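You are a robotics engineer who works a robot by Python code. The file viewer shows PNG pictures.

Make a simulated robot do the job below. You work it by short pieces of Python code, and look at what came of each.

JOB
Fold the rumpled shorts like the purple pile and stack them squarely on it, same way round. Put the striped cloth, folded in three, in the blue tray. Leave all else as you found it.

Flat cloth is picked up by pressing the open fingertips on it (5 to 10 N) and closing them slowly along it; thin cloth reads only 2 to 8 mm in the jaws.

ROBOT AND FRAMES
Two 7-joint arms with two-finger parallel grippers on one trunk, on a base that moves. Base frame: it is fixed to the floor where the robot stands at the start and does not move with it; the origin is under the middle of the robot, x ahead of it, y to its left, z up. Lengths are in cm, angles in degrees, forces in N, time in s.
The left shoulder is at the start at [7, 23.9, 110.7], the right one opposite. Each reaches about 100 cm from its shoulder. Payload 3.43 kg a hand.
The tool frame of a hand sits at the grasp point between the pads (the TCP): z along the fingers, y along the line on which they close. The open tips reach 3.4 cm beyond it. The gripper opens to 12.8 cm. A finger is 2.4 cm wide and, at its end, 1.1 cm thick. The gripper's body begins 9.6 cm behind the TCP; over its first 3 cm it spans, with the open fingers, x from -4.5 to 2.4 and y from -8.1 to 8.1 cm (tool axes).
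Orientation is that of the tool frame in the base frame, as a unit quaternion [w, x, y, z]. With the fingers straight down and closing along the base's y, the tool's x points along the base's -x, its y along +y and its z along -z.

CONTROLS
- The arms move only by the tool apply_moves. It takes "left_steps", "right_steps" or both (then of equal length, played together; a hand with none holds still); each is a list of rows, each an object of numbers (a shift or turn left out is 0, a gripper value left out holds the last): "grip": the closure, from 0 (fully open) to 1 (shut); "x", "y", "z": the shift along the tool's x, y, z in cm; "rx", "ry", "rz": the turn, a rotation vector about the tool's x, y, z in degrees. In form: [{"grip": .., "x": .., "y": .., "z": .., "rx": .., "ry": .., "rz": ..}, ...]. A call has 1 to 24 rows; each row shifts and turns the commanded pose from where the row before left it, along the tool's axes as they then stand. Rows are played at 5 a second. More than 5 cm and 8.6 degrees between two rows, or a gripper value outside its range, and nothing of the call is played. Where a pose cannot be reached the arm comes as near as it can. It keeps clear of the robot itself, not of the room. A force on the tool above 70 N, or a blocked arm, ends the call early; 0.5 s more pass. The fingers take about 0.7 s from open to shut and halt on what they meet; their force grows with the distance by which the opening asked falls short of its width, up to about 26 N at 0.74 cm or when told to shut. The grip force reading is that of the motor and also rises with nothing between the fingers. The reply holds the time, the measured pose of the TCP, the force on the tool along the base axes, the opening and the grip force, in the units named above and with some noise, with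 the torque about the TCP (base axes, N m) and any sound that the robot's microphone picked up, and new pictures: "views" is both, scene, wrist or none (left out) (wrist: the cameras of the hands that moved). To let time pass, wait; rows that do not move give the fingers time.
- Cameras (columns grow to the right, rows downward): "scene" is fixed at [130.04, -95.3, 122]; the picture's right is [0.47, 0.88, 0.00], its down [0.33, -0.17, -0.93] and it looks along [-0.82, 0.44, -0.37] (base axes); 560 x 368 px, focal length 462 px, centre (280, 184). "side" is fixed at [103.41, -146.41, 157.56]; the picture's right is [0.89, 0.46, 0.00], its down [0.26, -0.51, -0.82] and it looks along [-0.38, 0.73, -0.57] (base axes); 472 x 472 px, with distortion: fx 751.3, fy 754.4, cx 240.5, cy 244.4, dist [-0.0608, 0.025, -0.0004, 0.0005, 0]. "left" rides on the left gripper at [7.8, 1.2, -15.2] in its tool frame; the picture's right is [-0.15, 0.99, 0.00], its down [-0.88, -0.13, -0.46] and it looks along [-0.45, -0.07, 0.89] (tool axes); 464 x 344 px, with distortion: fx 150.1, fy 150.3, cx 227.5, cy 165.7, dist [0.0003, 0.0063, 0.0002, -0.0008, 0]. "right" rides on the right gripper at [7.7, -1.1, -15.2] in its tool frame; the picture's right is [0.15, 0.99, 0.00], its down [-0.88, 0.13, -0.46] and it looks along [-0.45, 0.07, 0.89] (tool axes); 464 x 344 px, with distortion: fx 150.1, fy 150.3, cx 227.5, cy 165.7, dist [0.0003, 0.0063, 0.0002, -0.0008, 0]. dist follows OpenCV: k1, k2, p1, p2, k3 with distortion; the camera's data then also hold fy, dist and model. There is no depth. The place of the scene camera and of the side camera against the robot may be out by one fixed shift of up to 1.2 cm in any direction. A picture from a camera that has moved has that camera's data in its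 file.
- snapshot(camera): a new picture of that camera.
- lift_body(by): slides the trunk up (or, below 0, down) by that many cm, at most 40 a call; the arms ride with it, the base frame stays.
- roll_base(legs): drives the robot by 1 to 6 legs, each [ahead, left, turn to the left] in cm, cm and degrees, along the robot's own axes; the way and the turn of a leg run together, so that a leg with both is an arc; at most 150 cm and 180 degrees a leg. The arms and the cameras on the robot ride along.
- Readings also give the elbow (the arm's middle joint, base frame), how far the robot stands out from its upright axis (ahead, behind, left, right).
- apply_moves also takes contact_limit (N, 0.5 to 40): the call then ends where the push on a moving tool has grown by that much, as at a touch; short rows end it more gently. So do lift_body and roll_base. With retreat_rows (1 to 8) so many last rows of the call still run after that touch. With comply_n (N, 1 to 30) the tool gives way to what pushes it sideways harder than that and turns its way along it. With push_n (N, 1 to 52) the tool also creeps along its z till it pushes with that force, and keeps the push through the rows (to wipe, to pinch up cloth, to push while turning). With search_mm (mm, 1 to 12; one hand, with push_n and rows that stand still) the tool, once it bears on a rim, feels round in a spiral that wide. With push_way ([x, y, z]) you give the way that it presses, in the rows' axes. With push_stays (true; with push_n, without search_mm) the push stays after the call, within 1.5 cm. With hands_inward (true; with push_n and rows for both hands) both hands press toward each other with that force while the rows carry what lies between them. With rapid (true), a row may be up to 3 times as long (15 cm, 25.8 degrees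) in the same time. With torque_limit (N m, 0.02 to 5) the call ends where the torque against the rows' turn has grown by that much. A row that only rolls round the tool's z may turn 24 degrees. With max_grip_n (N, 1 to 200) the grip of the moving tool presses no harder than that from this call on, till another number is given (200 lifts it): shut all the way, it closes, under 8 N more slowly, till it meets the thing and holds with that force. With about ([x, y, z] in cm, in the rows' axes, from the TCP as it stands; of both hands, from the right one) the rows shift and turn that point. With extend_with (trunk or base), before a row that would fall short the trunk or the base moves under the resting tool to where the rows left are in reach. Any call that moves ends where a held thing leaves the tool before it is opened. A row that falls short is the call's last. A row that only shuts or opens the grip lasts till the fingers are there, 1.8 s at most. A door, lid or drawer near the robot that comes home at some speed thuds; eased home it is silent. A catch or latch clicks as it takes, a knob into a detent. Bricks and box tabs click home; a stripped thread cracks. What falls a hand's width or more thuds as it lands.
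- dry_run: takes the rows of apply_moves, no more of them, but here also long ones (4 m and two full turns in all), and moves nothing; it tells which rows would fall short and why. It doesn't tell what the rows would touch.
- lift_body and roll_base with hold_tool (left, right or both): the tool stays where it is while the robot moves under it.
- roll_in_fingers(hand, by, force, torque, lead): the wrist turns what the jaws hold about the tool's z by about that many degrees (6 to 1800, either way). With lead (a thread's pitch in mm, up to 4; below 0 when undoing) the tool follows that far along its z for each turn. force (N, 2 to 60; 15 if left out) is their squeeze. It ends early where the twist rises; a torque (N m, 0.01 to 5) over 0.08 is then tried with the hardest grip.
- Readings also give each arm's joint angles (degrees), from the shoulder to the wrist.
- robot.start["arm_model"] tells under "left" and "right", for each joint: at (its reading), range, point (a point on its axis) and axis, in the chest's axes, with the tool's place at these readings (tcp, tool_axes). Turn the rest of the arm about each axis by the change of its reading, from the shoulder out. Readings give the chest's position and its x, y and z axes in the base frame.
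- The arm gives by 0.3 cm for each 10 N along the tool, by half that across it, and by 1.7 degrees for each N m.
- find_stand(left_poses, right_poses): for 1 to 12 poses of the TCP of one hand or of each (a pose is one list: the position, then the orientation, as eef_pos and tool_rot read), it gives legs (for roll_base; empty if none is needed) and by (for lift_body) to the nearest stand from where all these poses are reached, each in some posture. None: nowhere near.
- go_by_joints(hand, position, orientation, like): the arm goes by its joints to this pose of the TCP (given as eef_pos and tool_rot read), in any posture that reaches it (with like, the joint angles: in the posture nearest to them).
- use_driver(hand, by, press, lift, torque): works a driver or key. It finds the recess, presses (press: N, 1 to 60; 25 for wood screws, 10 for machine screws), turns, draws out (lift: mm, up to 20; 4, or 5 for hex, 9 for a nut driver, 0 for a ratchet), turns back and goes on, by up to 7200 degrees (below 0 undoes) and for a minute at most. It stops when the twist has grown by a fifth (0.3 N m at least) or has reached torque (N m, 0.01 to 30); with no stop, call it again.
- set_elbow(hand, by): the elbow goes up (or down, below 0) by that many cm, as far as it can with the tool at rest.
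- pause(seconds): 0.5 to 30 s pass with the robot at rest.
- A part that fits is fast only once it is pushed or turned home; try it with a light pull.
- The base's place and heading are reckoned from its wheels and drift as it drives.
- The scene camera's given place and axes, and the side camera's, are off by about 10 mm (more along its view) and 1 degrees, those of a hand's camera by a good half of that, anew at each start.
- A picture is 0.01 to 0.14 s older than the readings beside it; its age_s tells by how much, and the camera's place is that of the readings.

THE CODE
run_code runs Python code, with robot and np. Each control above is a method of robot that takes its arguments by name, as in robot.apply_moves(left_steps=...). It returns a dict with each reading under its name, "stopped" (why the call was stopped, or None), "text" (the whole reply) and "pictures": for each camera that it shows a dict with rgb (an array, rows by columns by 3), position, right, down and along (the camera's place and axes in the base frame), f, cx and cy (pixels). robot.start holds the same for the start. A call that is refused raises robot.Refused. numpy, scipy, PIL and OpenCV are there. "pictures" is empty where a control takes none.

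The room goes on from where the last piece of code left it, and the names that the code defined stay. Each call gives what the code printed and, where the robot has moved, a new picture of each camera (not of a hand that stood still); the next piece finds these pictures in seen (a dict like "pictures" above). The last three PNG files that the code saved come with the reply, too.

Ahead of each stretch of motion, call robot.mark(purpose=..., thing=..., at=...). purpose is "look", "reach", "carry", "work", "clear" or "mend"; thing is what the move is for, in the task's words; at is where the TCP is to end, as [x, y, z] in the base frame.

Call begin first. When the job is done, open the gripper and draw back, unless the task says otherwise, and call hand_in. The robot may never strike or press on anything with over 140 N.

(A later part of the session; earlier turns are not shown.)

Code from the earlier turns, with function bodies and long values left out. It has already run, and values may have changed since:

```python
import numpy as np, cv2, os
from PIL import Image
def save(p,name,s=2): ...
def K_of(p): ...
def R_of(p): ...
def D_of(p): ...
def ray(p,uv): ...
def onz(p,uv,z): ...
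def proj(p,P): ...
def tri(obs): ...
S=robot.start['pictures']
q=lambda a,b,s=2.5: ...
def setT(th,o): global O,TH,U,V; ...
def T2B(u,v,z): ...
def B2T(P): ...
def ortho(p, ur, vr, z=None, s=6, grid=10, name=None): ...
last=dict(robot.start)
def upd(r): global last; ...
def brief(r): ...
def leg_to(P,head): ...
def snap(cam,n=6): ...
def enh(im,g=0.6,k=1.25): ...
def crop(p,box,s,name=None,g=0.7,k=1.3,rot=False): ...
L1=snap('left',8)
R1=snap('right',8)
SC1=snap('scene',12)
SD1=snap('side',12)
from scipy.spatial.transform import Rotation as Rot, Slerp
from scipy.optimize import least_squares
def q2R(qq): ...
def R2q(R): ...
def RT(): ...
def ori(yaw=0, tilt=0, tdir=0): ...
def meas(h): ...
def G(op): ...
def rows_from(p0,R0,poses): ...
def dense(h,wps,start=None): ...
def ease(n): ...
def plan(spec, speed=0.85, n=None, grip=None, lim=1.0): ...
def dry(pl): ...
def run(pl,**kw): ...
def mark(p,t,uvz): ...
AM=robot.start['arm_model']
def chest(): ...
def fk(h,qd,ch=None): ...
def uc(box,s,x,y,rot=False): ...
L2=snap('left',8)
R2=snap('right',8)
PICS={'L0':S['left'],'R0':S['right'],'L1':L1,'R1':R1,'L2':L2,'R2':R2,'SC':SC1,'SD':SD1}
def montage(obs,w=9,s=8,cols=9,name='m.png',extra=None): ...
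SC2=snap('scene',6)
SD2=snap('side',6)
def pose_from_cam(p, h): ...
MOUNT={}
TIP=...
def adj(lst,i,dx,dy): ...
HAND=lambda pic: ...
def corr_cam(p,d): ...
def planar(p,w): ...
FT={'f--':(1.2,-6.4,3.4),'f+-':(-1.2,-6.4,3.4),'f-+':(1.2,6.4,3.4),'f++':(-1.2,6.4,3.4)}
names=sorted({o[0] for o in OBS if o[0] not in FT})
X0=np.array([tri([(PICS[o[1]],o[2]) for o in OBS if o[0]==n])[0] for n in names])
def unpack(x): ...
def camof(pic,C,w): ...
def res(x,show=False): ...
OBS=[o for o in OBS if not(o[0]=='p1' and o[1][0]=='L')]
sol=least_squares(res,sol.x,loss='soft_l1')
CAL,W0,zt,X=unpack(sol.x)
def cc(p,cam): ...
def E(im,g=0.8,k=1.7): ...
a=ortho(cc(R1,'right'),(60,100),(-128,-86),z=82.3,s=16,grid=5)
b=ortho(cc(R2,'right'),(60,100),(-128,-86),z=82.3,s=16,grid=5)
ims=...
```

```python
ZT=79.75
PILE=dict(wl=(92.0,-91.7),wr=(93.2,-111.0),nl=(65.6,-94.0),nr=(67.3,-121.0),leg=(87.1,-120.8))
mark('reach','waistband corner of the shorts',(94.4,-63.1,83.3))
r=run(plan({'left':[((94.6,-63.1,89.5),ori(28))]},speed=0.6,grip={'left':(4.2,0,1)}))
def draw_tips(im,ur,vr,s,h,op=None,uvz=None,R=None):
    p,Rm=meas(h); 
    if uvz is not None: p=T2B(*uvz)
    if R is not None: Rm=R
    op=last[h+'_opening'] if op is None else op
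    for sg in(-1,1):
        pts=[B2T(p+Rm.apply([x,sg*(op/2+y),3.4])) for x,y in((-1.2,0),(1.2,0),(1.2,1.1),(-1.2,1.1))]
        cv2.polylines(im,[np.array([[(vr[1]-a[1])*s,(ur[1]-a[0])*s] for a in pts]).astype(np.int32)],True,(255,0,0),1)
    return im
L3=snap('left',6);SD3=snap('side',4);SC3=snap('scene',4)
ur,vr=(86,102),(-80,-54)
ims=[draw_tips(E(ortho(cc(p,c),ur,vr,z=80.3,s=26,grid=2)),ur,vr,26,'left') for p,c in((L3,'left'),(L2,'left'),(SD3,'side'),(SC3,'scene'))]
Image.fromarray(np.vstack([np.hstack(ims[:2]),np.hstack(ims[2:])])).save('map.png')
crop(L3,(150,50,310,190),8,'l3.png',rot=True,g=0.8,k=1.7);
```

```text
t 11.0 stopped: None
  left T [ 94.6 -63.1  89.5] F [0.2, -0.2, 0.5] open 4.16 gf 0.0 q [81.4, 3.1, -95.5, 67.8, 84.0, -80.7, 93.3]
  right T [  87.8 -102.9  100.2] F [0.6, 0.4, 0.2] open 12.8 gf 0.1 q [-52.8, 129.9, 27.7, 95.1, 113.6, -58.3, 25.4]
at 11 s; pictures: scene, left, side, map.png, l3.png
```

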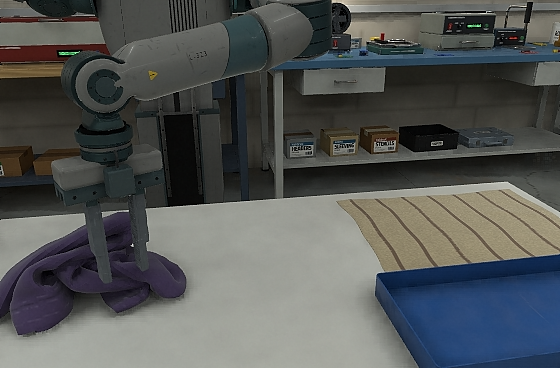

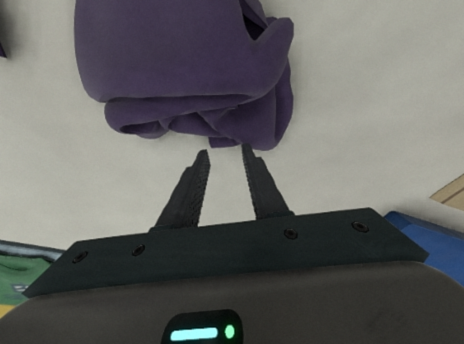

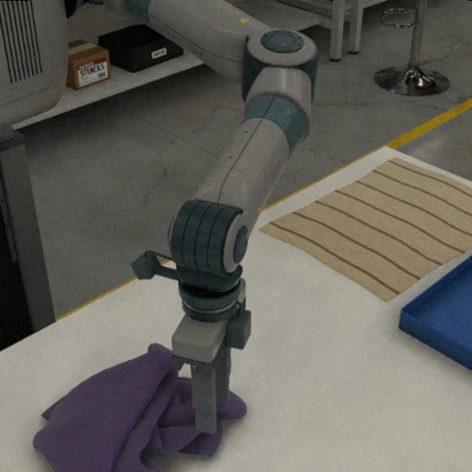

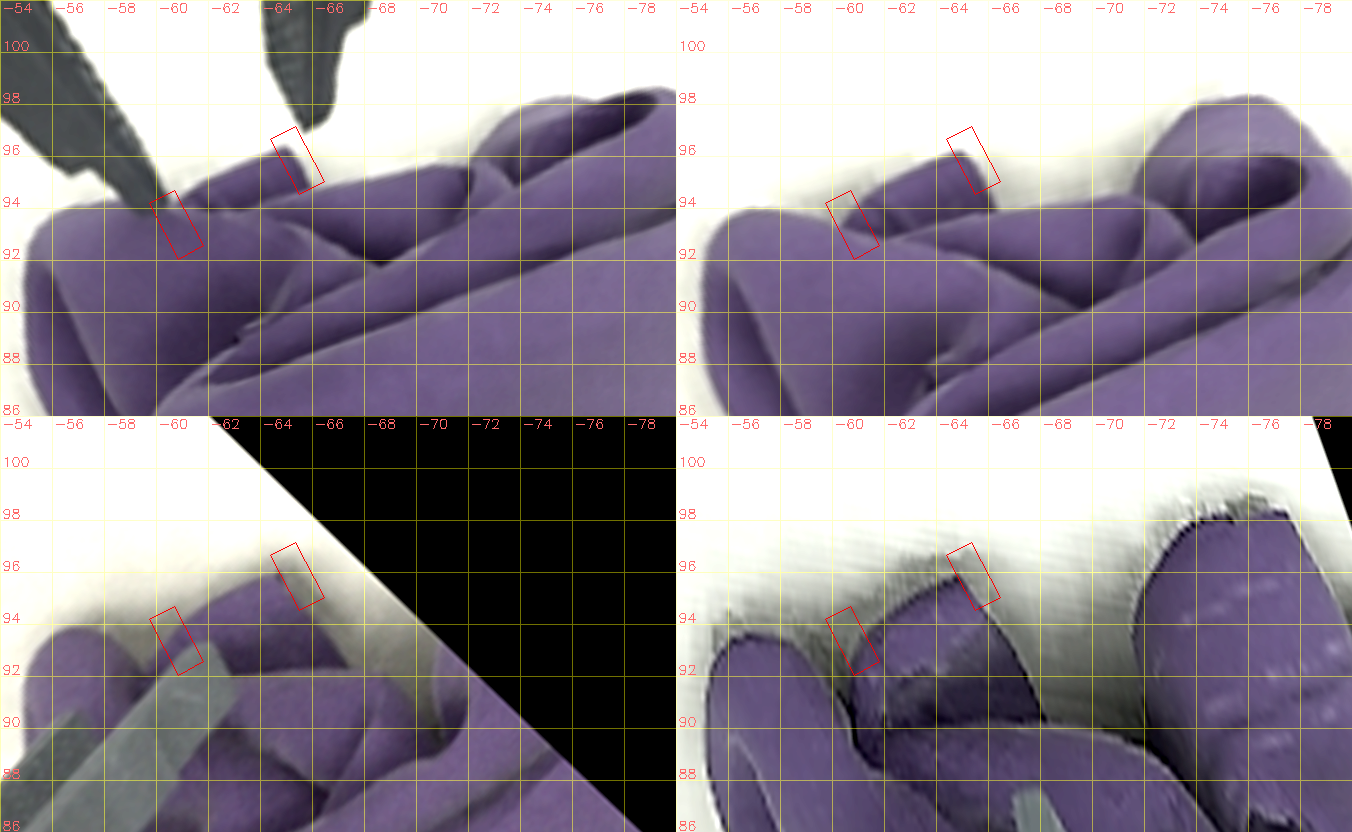

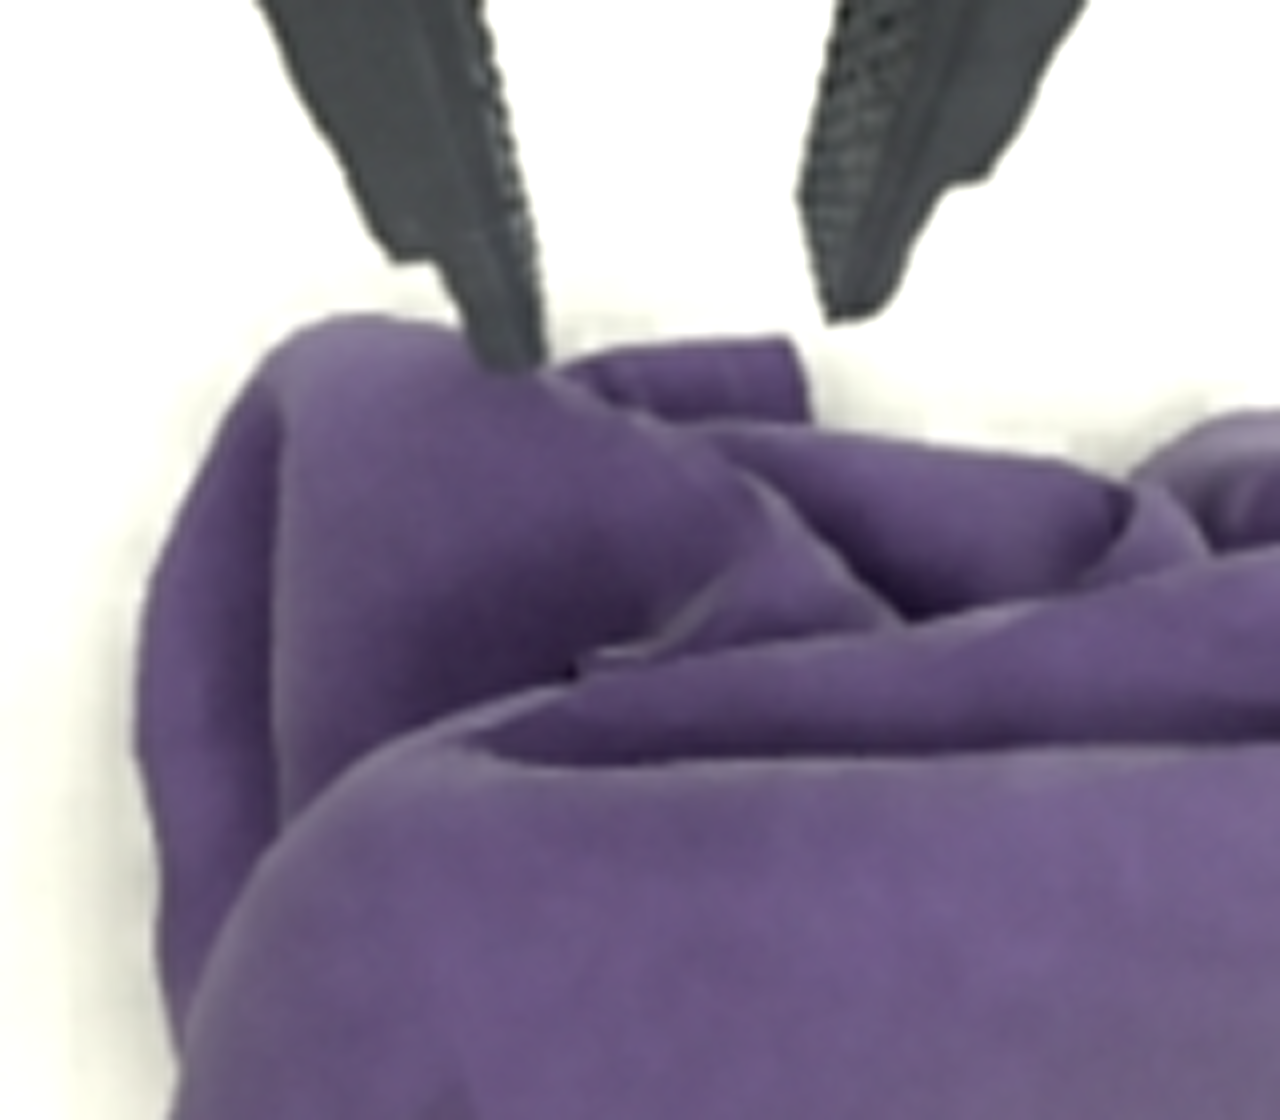

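```python
Rg=ori(28,2.5,118)
mark('reach','waistband corner of the shorts',(94.4,-63.9,83.2))
r=run(plan({'left':[((95.5,-63.4,85.4),Rg),((94.5,-63.95,84.4),Rg)]},n=5))
r=upd(robot.apply_moves(left_steps=[dict(z=0.35)]*5,contact_limit=4));brief(r)
def pinch(hs,n=8,push=7,**kw):
    pl={}
    for h in hs:
        g0=G(last[h+'_opening']); pl[h+'_steps']=[dict(grip=g0)]*2+[dict(grip=float(g0+(1-g0)*(i+1)/n)) for i in range(n)]+[dict(grip=1.0)]
    r=upd(robot.apply_moves(**pl,push_n=push,**kw));brief(r);return r
r=pinch(['left'])
print(r['text'])
L4=snap('left',4);SC4=snap('scene',4);SD4=snap('side',4)
crop(L4,(150,70,310,210),7,'l3.png',rot=True,g=0.8,k=1.7);crop(SC4,(0,200,200,345),6,'sc1.png',g=0.6,k=1.6);
```

```text
t 12.5 stopped: None
  left T [ 94.6 -63.9  84.4] F [0.3, 0.5, 1.3] open 4.16 gf 0.0 q [77.3, -1.3, -97.0, 59.3, 82.1, -80.4, 90.1]
  right T [  87.8 -102.9  100.2] F [0.4, 0.4, 0.4] open 12.8 gf 0.0 q [-52.8, 130.0, 27.7, 95.2, 113.6, -58.3, 25.5]
t 14.0 stopped: stopped in row 5 (left hand): the force on the tool changed by as much as was asked; the commanded pose now lies on the row's line, as far along as the tool got
  left T [ 94.6 -63.9  83.7] F [0.6, 0.3, 3.3] open 4.16 gf 0.0 q [76.6, -1.7, -96.9, 58.4, 81.6, -80.2, 89.6]
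  right T [  87.9 -102.9  100.2] F [1.1, 0.7, 0.4] open 12.8 gf 0.2 q [-52.9, 130.0, 27.7, 95.1, 113.7, -58.3, 25.4]
t 17.9 stopped: None
  left T [ 94.5 -63.9  83.7] F [-0.6, 1.9, 7.5] open 0.98 gf 25.6 q [76.5, -1.6, -96.8, 58.6, 81.2, -80.1, 89.9]
  right T [  87.8 -102.9  100.2] F [1.1, 0.6, 0.6] open 12.8 gf 0.1 q [-52.9, 130.0, 27.7, 95.1, 113.7, -58.3, 25.4]
clock: 17.9
left_eef_pos: [69.84, -90.25, 83.69]
left_tool_rot: [0.0, -0.085, 0.996, 0.024]
left_contact_force: [-0.6, 1.9, 7.5]
left_mean force: [0.16, 1.31, 6.66]
left_moment: [0.11, -0.02, -0.01]
left_opening: 0.98
left_gripper_force: 25.6
left_joint angles: [76.5, -1.6, -96.8, 58.6, 81.2, -80.1, 89.9]
left_elbow: [60.8, -59.3, 115.2]
right_eef_pos: [51.26, -125.21, 100.19]
right_tool_rot: [-0.001, 0.157, 0.988, 0.001]
right_contact_force: [1.1, 0.6, 0.6]
right_mean force: [1.06, 0.68, 0.53]
right_moment: [-0.11, 0.2, 0.0]
right_opening: 12.8
right_gripper_force: 0.1
right_joint angles: [-52.9, 130.0, 27.7, 95.1, 113.7, -58.3, 25.4]
right_elbow: [21.4, -125.7, 140.6]
left joints allow a turn about the tool's z of: [260.0, -80.0]
trunk travel left (down, up): [-73.6, 20.4]
robot x, y, heading: [8.97, -62.57, -18.1]
stands out: [72.0, 30.0, 30.0, 65.0]
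chest position: [9.04, -63.17, 125.59]
chest axes: [[0.9505, -0.3107, -0.0038], [0.3107, 0.9505, 0.0018], [0.003, -0.0029, 1.0]]
at 18 s; pictures: scene, left, side, l3.png, sc1.png
```

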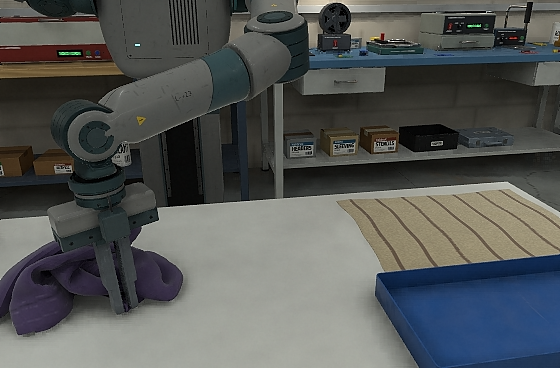

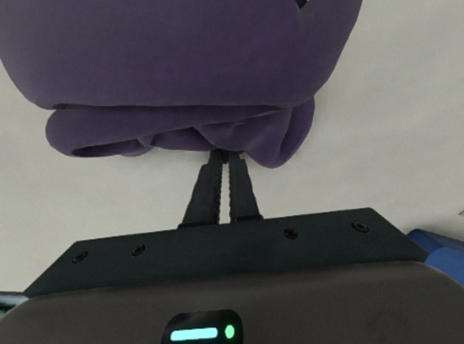

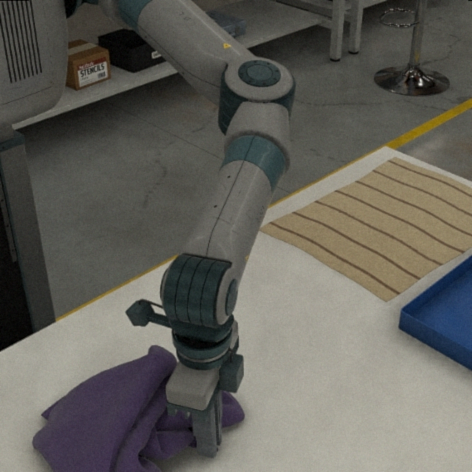

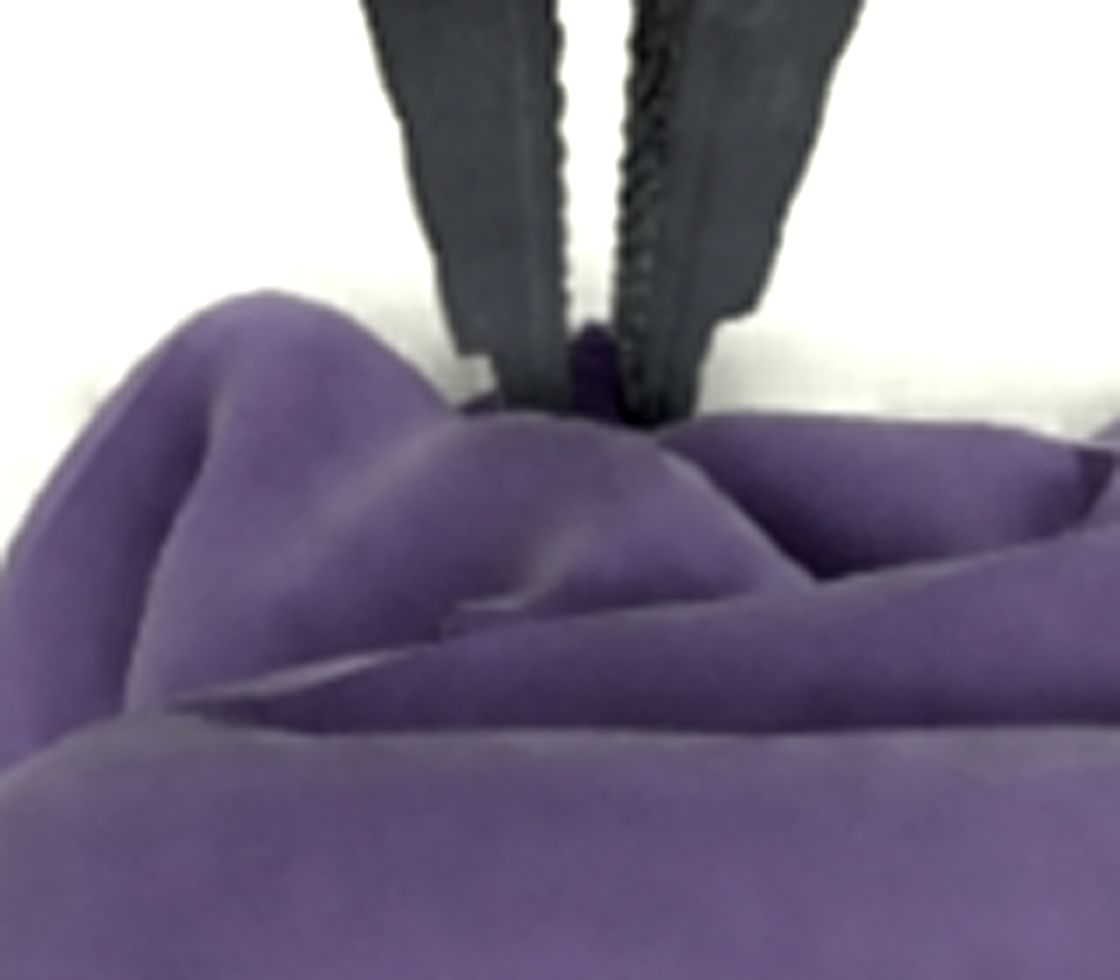

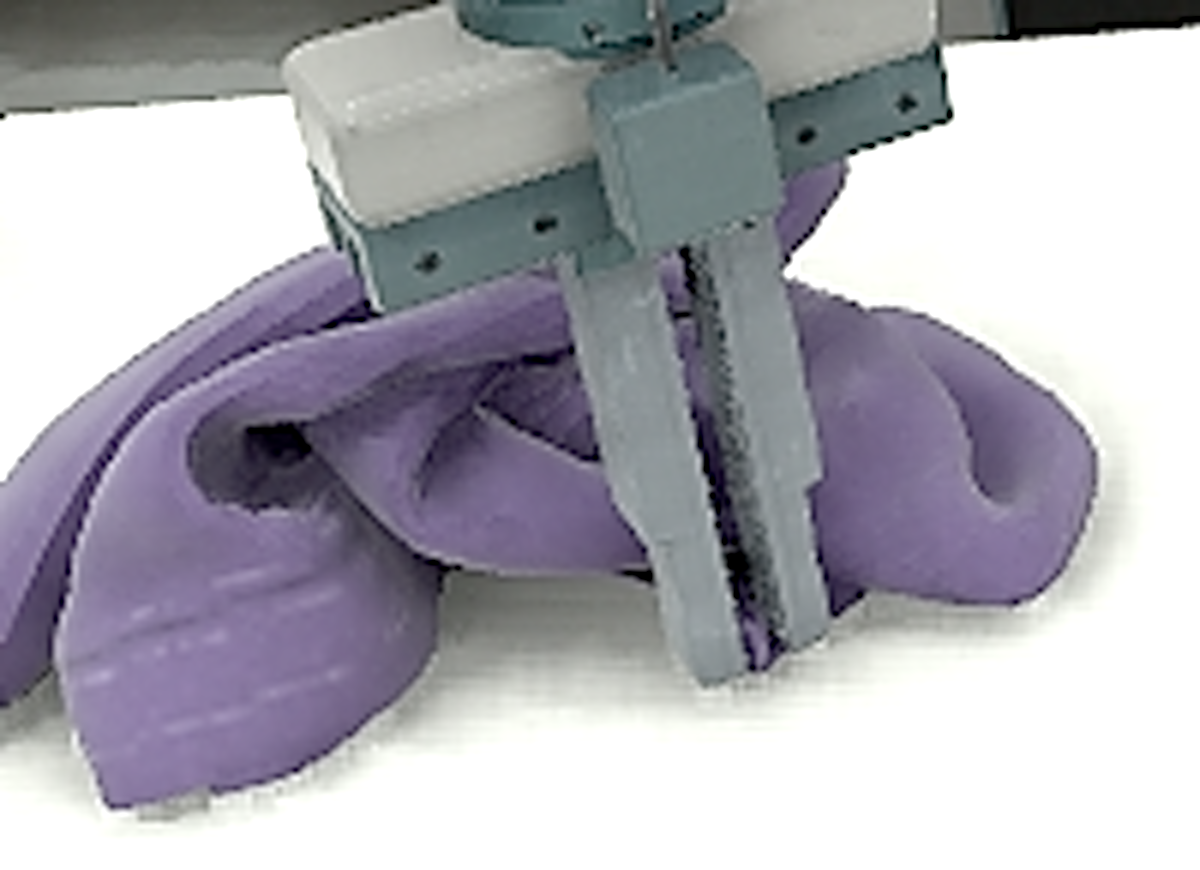

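```python
def ik_track(h,poses,q0=None,ch=None):
    qv=np.array(q0 if q0 is not None else last[h+'_joint angles'],float);rg=np.array(AM[h]['range']);out=[]
    for P,R in poses:
        qp=qv.copy()
        def f(x):
            p,Rr,_=fk(h,x,ch);return np.concatenate([p-P,np.degrees((Rr*R.inv()).as_rotvec()),0.01*(x-qp),0.002*(x-rg.mean(1))])
        s=least_squares(f,np.clip(qv,rg[:,0]+2.1,rg[:,1]-2.1),bounds=(rg[:,0]+2,rg[:,1]-2));qv=s.x;out.append((qv.copy(),np.abs(s.fun[:6]).max()))
    return out
Rh=ori(55,72,-35)
wp={'left':[((93,-61,100),ori(30,8,-35)),((88,-54,125),ori(42,38,-35)),((85,-50,150),Rh)]}
pl=plan(wp,speed=0.7);dry(pl)
for o in ik_track('left',[(T2B(*w[0]),w[1]) for w in wp['left']]): print(o[0].round(),round(o[1],2))
```

```text
dry 20 rows: every row is in reach
[ 86.  11. -88.  84.  81. -85. 103.] 0.01
[ 97.  30. -69. 116.  77. -86. 128.] 0.01
[106.  36. -51. 119.  70. -80. 141.] 0.0
at 18 s; pictures: scene, side
```

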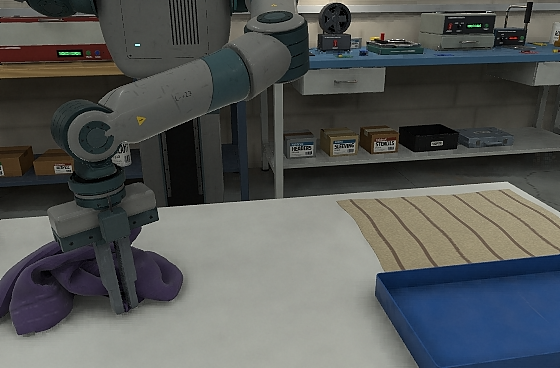

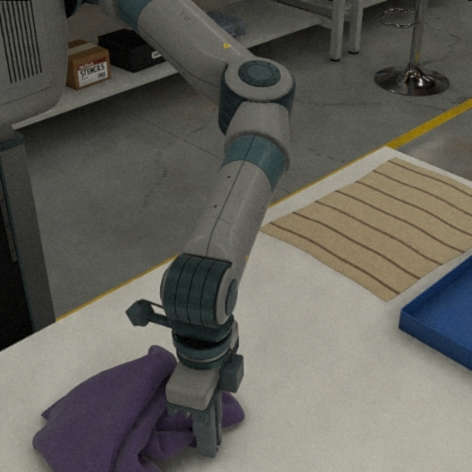

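```python
mark('work','rumpled shorts: lift to let them fall open',(85,-50,150))
r=run(pl)
r=upd(robot.pause(seconds=1.0));brief(r)
SC5=snap('scene',6);SD5=snap('side',6)
crop(SC5,(100,0,380,330),3.5,'sc1.png',g=0.6,k=1.6);crop(SD5,(100,0,400,440),2.8,'sd1.png',g=0.6,k=1.6);
```

```text
t 22.5 stopped: None
  left T [ 85.1 -49.6 149.7] F [-2.1, -2.8, -5.6] open 0.86 gf 22.6 q [111.5, 40.1, -58.4, 120.1, 71.9, -73.4, 143.7]
  right T [  87.9 -102.9  100.2] F [1.4, 0.8, 0.5] open 12.8 gf 0.1 q [-53.0, 129.9, 27.7, 94.9, 113.7, -58.3, 25.2]
t 23.8 stopped: None
  left T [ 85.1 -49.6 149.7] F [-2.5, -2.9, -5.7] open 0.86 gf 22.1 q [111.5, 40.1, -58.4, 120.1, 71.9, -73.4, 143.7]
  right T [  87.8 -102.9  100.2] F [1.2, 0.9, 0.5] open 12.8 gf 0.1 q [-53.0, 129.9, 27.7, 94.9, 113.7, -58.3, 25.2]
at 29 s; pictures: scene, left, side, sc1.png, sd1.png
```

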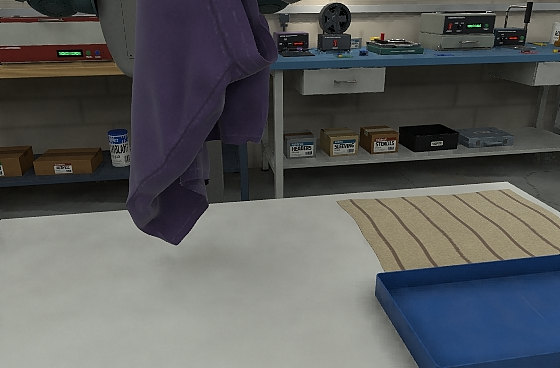

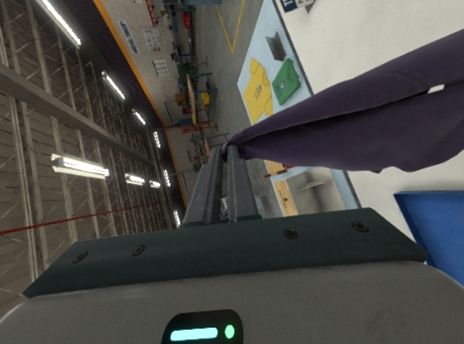

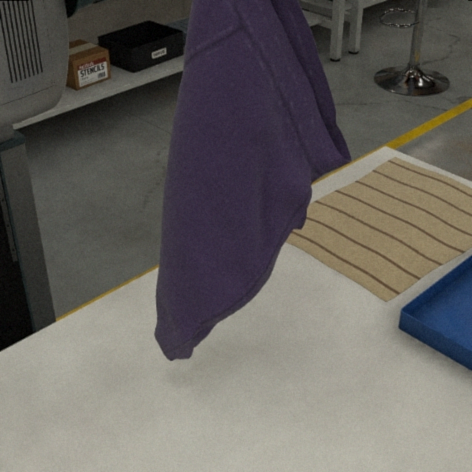

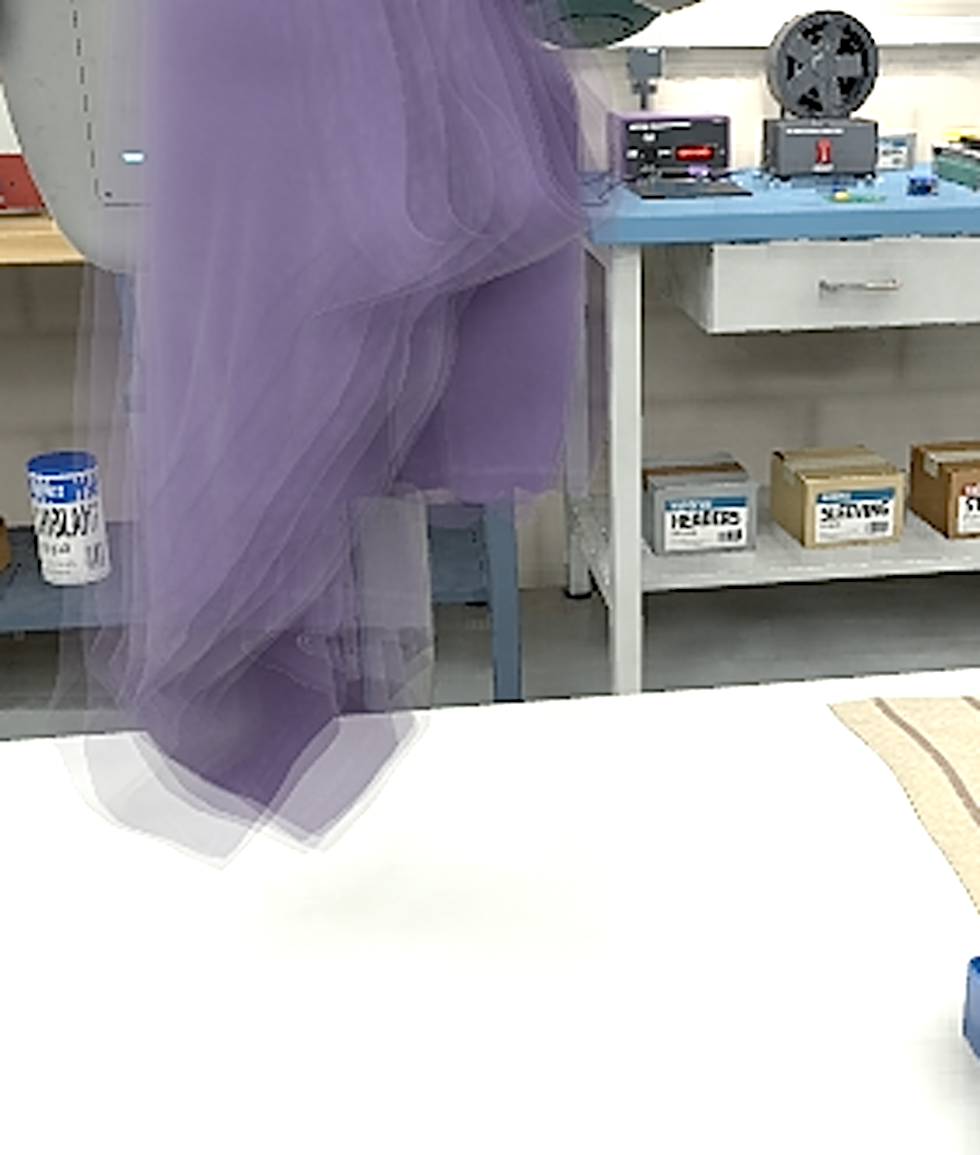

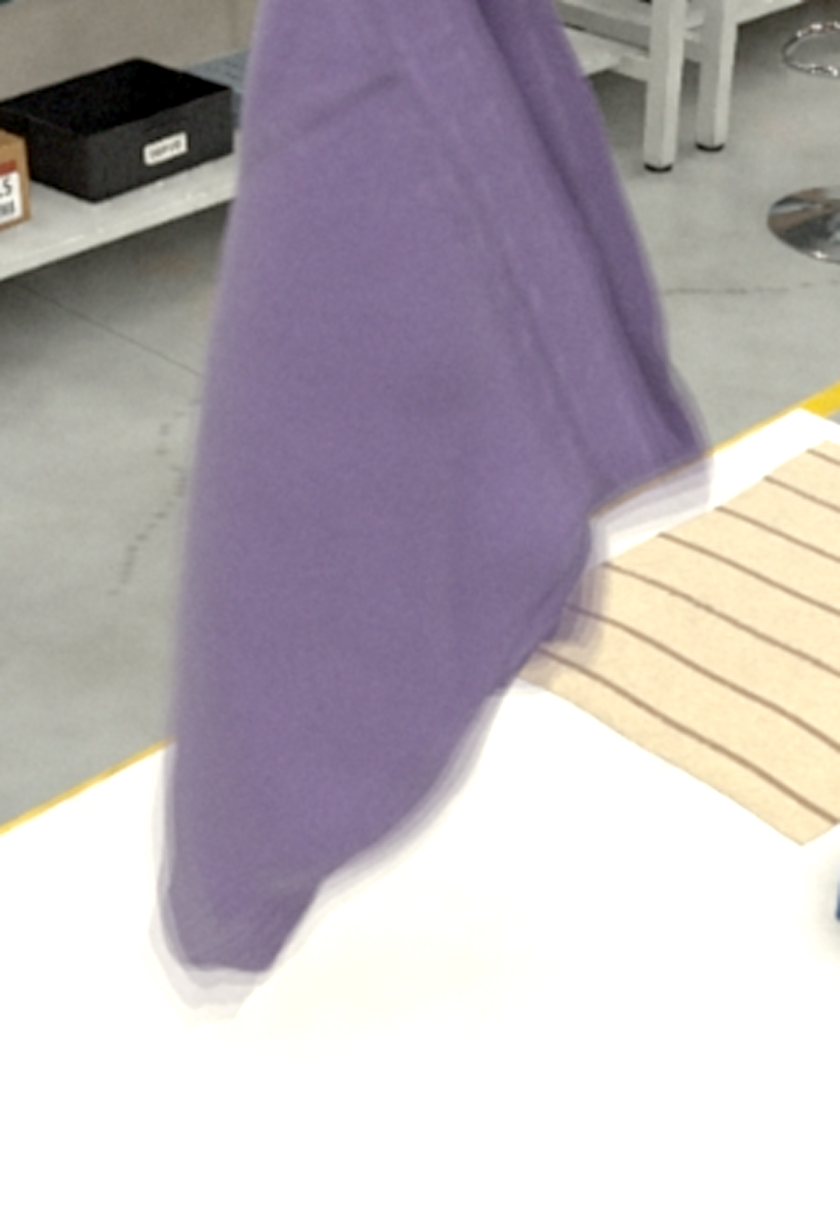

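```python
r=upd(robot.pause(seconds=3.0))
SC5=snap('scene',1);SD5=snap('side',1);L5=snap('left',1)
crop(SC5,(110,0,330,260),4.5,'sc1.png',g=0.6,k=1.7);crop(SD5,(130,0,380,380),3.2,'sd1.png',g=0.6,k=1.7);crop(L5,(200,10,464,200),5,'l3.png',g=0.6,k=1.7);
```

```text
at 36 s; pictures: scene, side, sc1.png, sd1.png, l3.png
```

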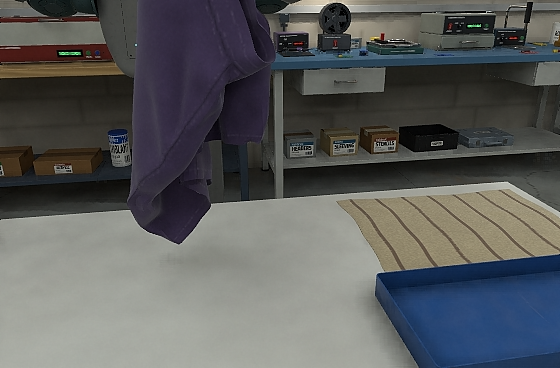

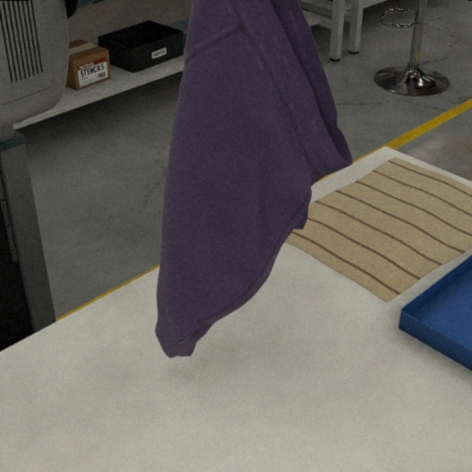

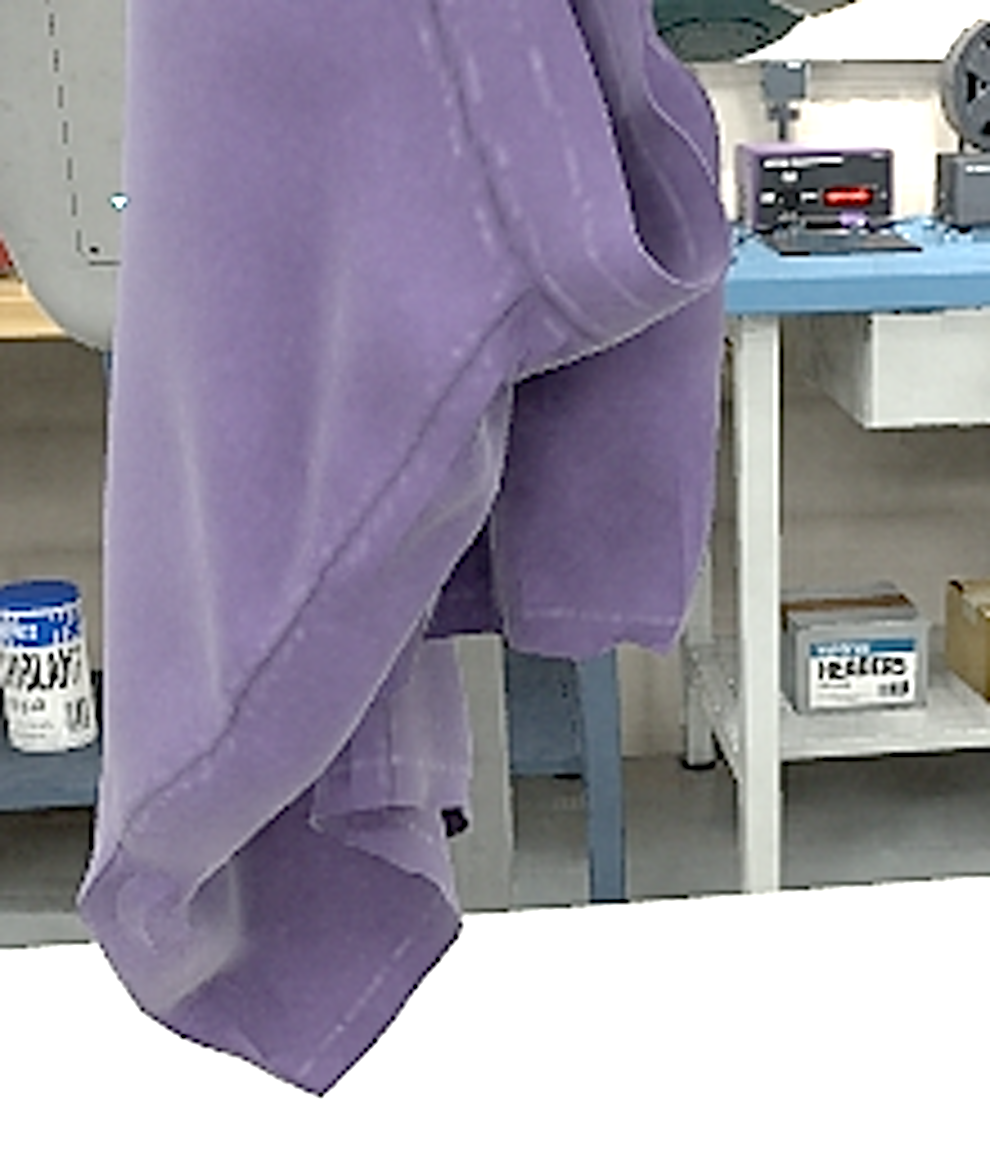

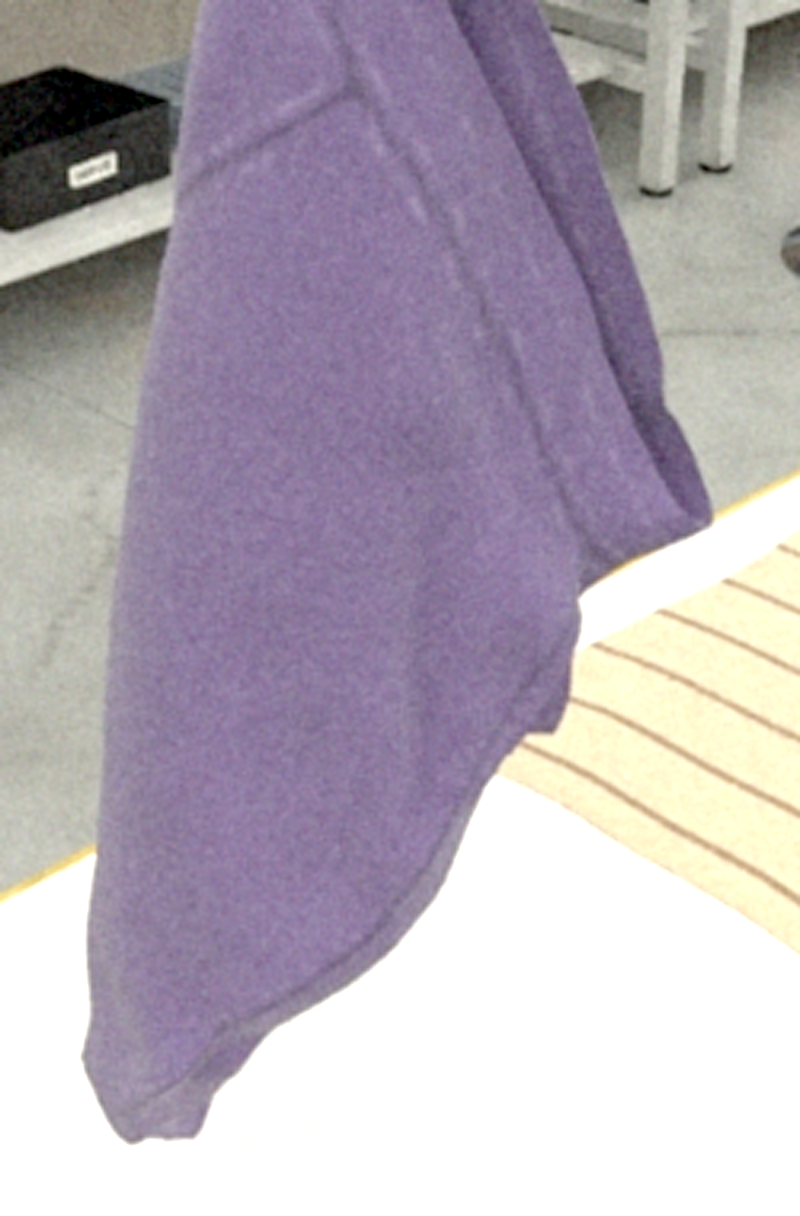

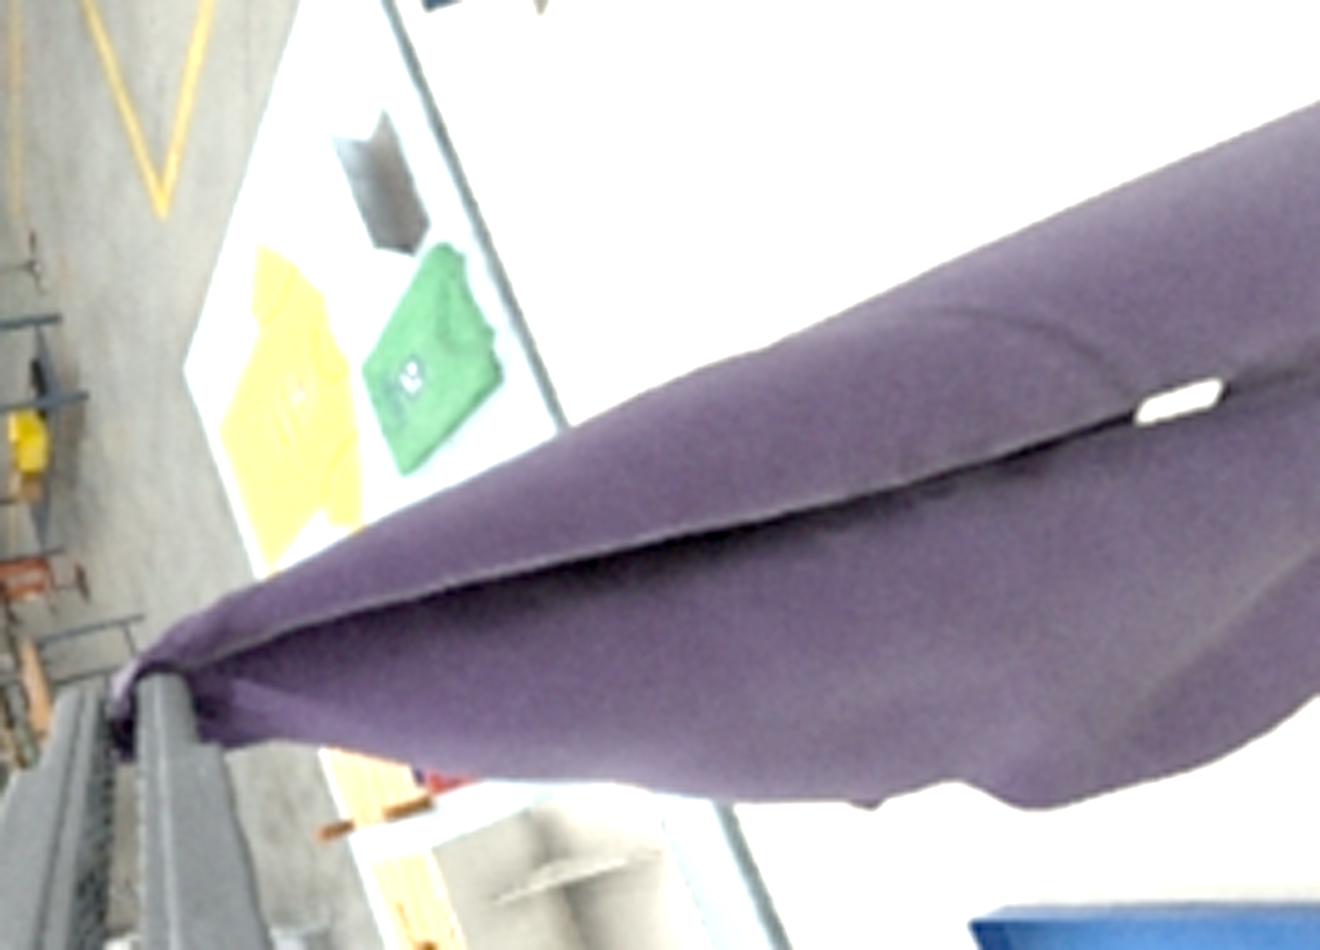

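```python
bs=(110,0,330,260);bd=(130,0,380,380)
def t2(a,b,SC=None,SD=None):
    X,e=tri([(cc(SC or SC5,'scene'),uc(bs,4.5,*a)),(cc(SD or SD5,'side'),uc(bd,3.2,*b))]);return B2T(X).round(1),e
print('B',t2((705,288),(705,525)))
print('B2',t2((727,255),(710,510)))
print('band/seam',t2((533,288),(580,565)))
print('band lower edge',t2((600,345),(600,575)))
print('band lower edge2',t2((512,380),(580,597)))
print('front waist edge',t2((632,222),(650,465)))
print('front waist edge',t2((575,10),(590,310)))
print('back kink',t2((655,105),(665,405)))
print('low',t2((320,1097),(195,1137)),t2((150,1013),(130,1142)))
print('other hem',t2((668,652),(555,733)))
print(B2T(meas('left')[0]+meas('left')[1].apply([0,0,3.4])))
tiles=[]
for i in range(4):
    a=snap('scene',1);b=snap('side',1)
    tiles.append(np.vstack([crop(a,(205,0,295,100),3.7,g=0.6,k=1.7),crop(b,(275,90,365,200),3.7,g=0.6,k=1.7)]))
Image.fromarray(np.hstack(tiles)).save('m.png'); print(robot.snapshot(camera='side')['clock'] if 'clock' in robot.snapshot(camera='side') else '')
```

```text
B (array([ 97. , -42.4, 115. ]), [array([-0. ,  0.1]), array([ 0. , -0.1])])
B2 (array([ 96.9, -41.9, 115.7]), [array([-1. ,  1.8]), array([ 0.8, -1.9])])
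band/seam (array([ 95.1, -47.1, 114.7]), [array([-1.2,  2. ]), array([ 0.9, -2.3])])
band lower edge (array([ 94.5, -45.2, 113.1]), [array([-0.6,  1. ]), array([ 0.4, -1.2])])
band lower edge2 (array([ 95.3, -47.4, 112.8]), [array([ 1.5, -2.8]), array([-1.1,  3.2])])
front waist edge (array([ 95.3, -43.9, 117. ]), [array([ 1.6, -2.9]), array([-1.3,  3.1])])
front waist edge (array([ 92.7, -45. , 122.5]), [array([ 2. , -3.8]), array([-1.8,  4.1])])
back kink (array([ 95.5, -43.4, 119.7]), [array([ 0.1, -0.1]), array([-0.1,  0.1])])
low (array([ 82.1, -55.9,  83.1]), [array([-0.3,  0.6]), array([ 0.1, -0.8])]) (array([ 84.6, -61.5,  88.3]), [array([-0.8,  1.4]), array([ 0.2, -2. ])])
other hem (array([ 90.8, -42.9, 102.9]), [array([ 0.2, -0.4]), array([-0.1,  0.4])])
[ 87.76154772 -51.46097777 148.61307838]
at 36 s; pictures: m.png
```

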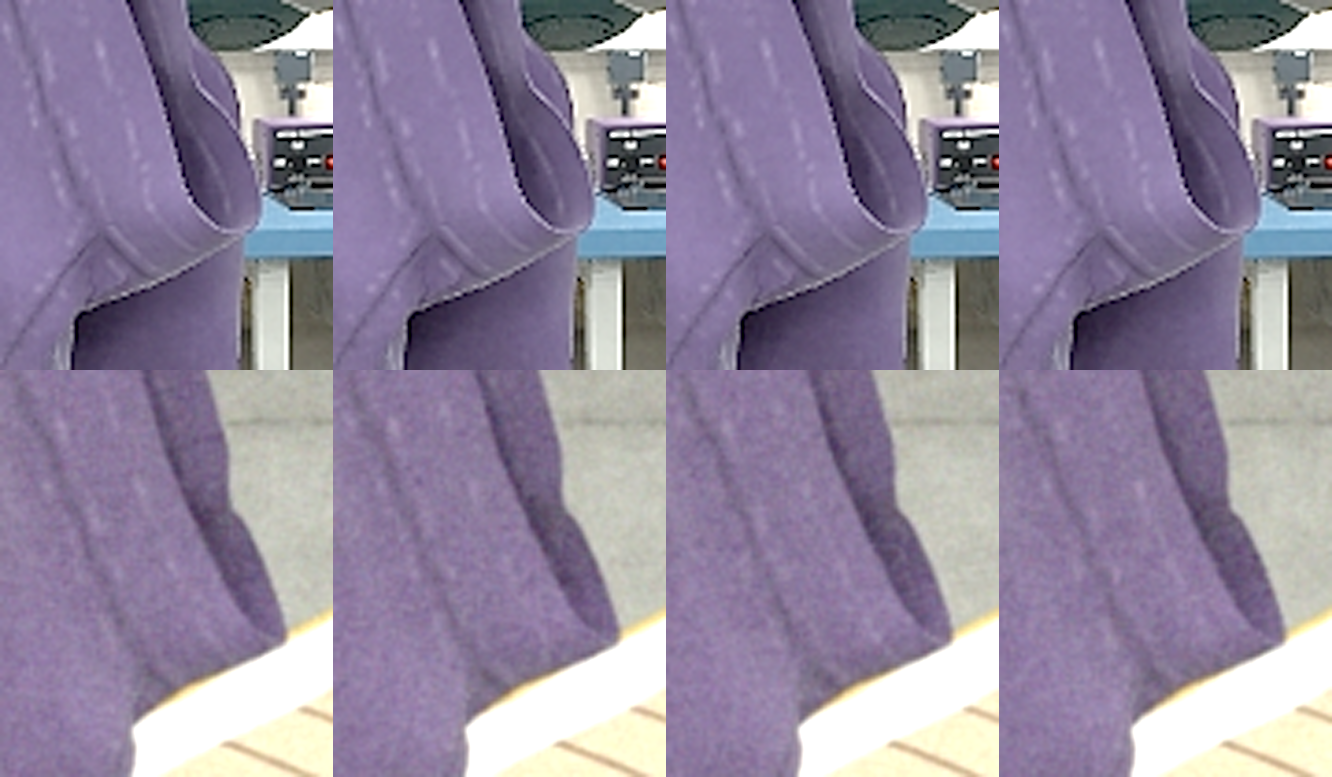

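```python
def path_poses(h,wps,n=10,start=None):
    s,fp,fR,st=dense(h,wps,start);return [(np.array(fp(t)),fR(t)) for t in np.linspace(0,s[-1],n+1)[1:]]
for pos in [(85,-45,150),(92,-45,150)]:
  for yaw,tilt,td in [(-90,20,-35),(-90,40,-35),(-90,55,-35),(-90,40,-90),(-90,60,-90),(-60,50,-90),(-45,50,-135),(-60,30,-120),(-90,30,-90)]:
    o=ik_track('left',path_poses('left',[(pos,ori(yaw,tilt,td))],6));print(pos,yaw,tilt,td,o[-1][0].round(),round(max(x[1] for x in o),1))
```

```text
(85, -45, 150) -90 20 -35 [ 124.   24.  -67.   77.  107. -113.  -26.] 0.0
(85, -45, 150) -90 40 -35 [ 116.   31.  -54.   95.   95. -103.  -19.] 0.0
(85, -45, 150) -90 55 -35 [115.  39. -56. 107.  89. -87. -15.] 0.0
(85, -45, 150) -90 40 -90 [ 107.   24.  -40.   73.  113. -112.  -18.] 0.0
(85, -45, 150) -90 60 -90 [ 96.  30. -33.  82. 118. -96. -17.] 0.0
(85, -45, 150) -60 50 -90 [ 102.   28.  -38.   77.  117. -103.   12.] 0.0
(85, -45, 150) -45 50 -135 [ 121.   24.  -88.   55.  162. -113.   17.] 2.3
(85, -45, 150) -60 30 -120 [ 130.   21.  -94.   52.  148. -113.   -8.] 0.1
(85, -45, 150) -90 30 -90 [ 115.   25.  -55.   68.  118. -113.  -23.] 0.0
(92, -45, 150) -90 20 -35 [ 123.   19.  -67.   62.  100. -113.  -38.] 0.0
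(92, -45, 150) -90 40 -35 [ 115.   28.  -57.   83.   91. -100.  -29.] 0.0
(92, -45, 150) -90 55 -35 [112.  36. -58.  97.  86. -84. -23.] 0.0
(92, -45, 150) -90 40 -90 [ 110.   20.  -45.   54.  108. -113.  -33.] 0.0
(92, -45, 150) -90 60 -90 [ 99.  25. -34.  65. 114. -99. -28.] 0.0
(92, -45, 150) -60 50 -90 [ 105.   23.  -40.   60.  112. -106.   -0.] 0.0
(92, -45, 150) -45 50 -135 [ 121.   21.  -94.   47.  162. -113.   10.] 5.5
(92, -45, 150) -60 30 -120 [ 133.   13. -119.   37.  162. -113.  -25.] 1.7
(92, -45, 150) -90 30 -90 [ 119.   19.  -65.   48.  116. -113.  -39.] 0.0
at 36 s; pictures: none, as the robot has not moved
```

```python
wp={'left':[((86,-47,152),ori(-35,30,-35))],'right':[((90,-86,118),ori(-90,62,90))]}
pl=plan(wp,speed=0.6);d=dry(pl)
for h in wp:
    o=ik_track(h,path_poses(h,wp[h],8));print(h,o[-1][0].round(),round(max(x[1] for x in o),1))
if 'every row' in d['text']:
    mark('reach','second waistband corner of the shorts',(90,-86,118))
    r=run(pl); r=upd(robot.pause(seconds=2.0))
    SC5=snap('scene',1);SD5=snap('side',1);L5=snap('left',1);R5=snap('right',1)
```

```text
dry 21 rows: right hand would fall short: row 21 (row 21: joint 1, 5 at its end (1 is at the shoulder); short by 0.6 cm and 3.0 degrees; another posture of the arm reaches the last pose; with extend_with the robot looks for a place from which the rows are in reach)
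left [ 120.   23.  -56.   80.   97. -112.   31.] 0.0
right [-64. 118.  60.  90. 162. -65.  96.] 2.0
at 36 s; pictures: scene, side
```

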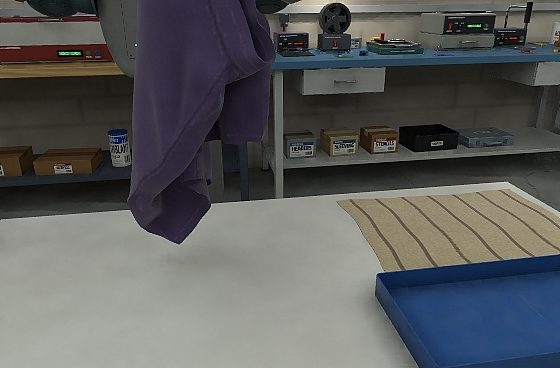

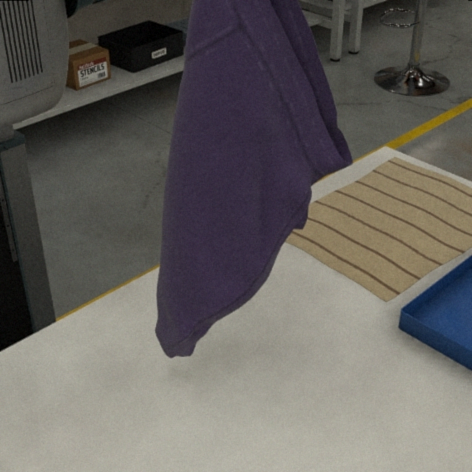

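```python
Pr,Rr=T2B(88,-88,118),ori(-90,60,90)
for seed in [(100,30,-85,90,90,-85,100),(90,50,-100,90,120,-60,100),(60,60,-60,90,120,-60,100),(120,45,-120,90,150,-60,100)]:
    o=ik_track('right',[(Pr,Rr)],q0=seed)[0];print(o[0].round(),round(o[1],2),'elbow',B2T(fk('right',o[0])[2][3]).round())
    q0=np.array(last['right_joint angles'])
    print([tuple(B2T(fk('right',q0+(o[0]-q0)*t)[0]).round().astype(int).tolist()) for t in np.linspace(0,1,7)])
```

```text
[ 82.  65. -72.  88. 141. -77. 111.] 0.01 elbow [  56. -118.  124.]
[(88, -103, 101), (83, -114, 108), (78, -119, 109), (77, -116, 107), (80, -109, 106), (85, -99, 110), (88, -88, 118)]
[ 92.  65. -87.  88. 147. -73. 106.] 0.0 elbow [  56. -118.  127.]
[(88, -103, 101), (82, -115, 108), (77, -119, 108), (76, -116, 106), (80, -108, 106), (85, -98, 110), (88, -88, 118)]
[ 71.  62. -55.  88. 135. -81. 116.] 0.0 elbow [  57. -117.  120.]
[(88, -103, 101), (83, -113, 107), (79, -118, 109), (78, -116, 107), (81, -109, 107), (85, -99, 111), (88, -88, 118)]
[ 112.   64. -116.   88.  160.  -69.   96.] 0.0 elbow [  56. -118.  132.]
[(88, -103, 101), (81, -116, 107), (75, -120, 107), (75, -115, 103), (80, -106, 103), (85, -95, 109), (88, -88, 118)]
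at 36 s; pictures: none, as the robot has not moved
```

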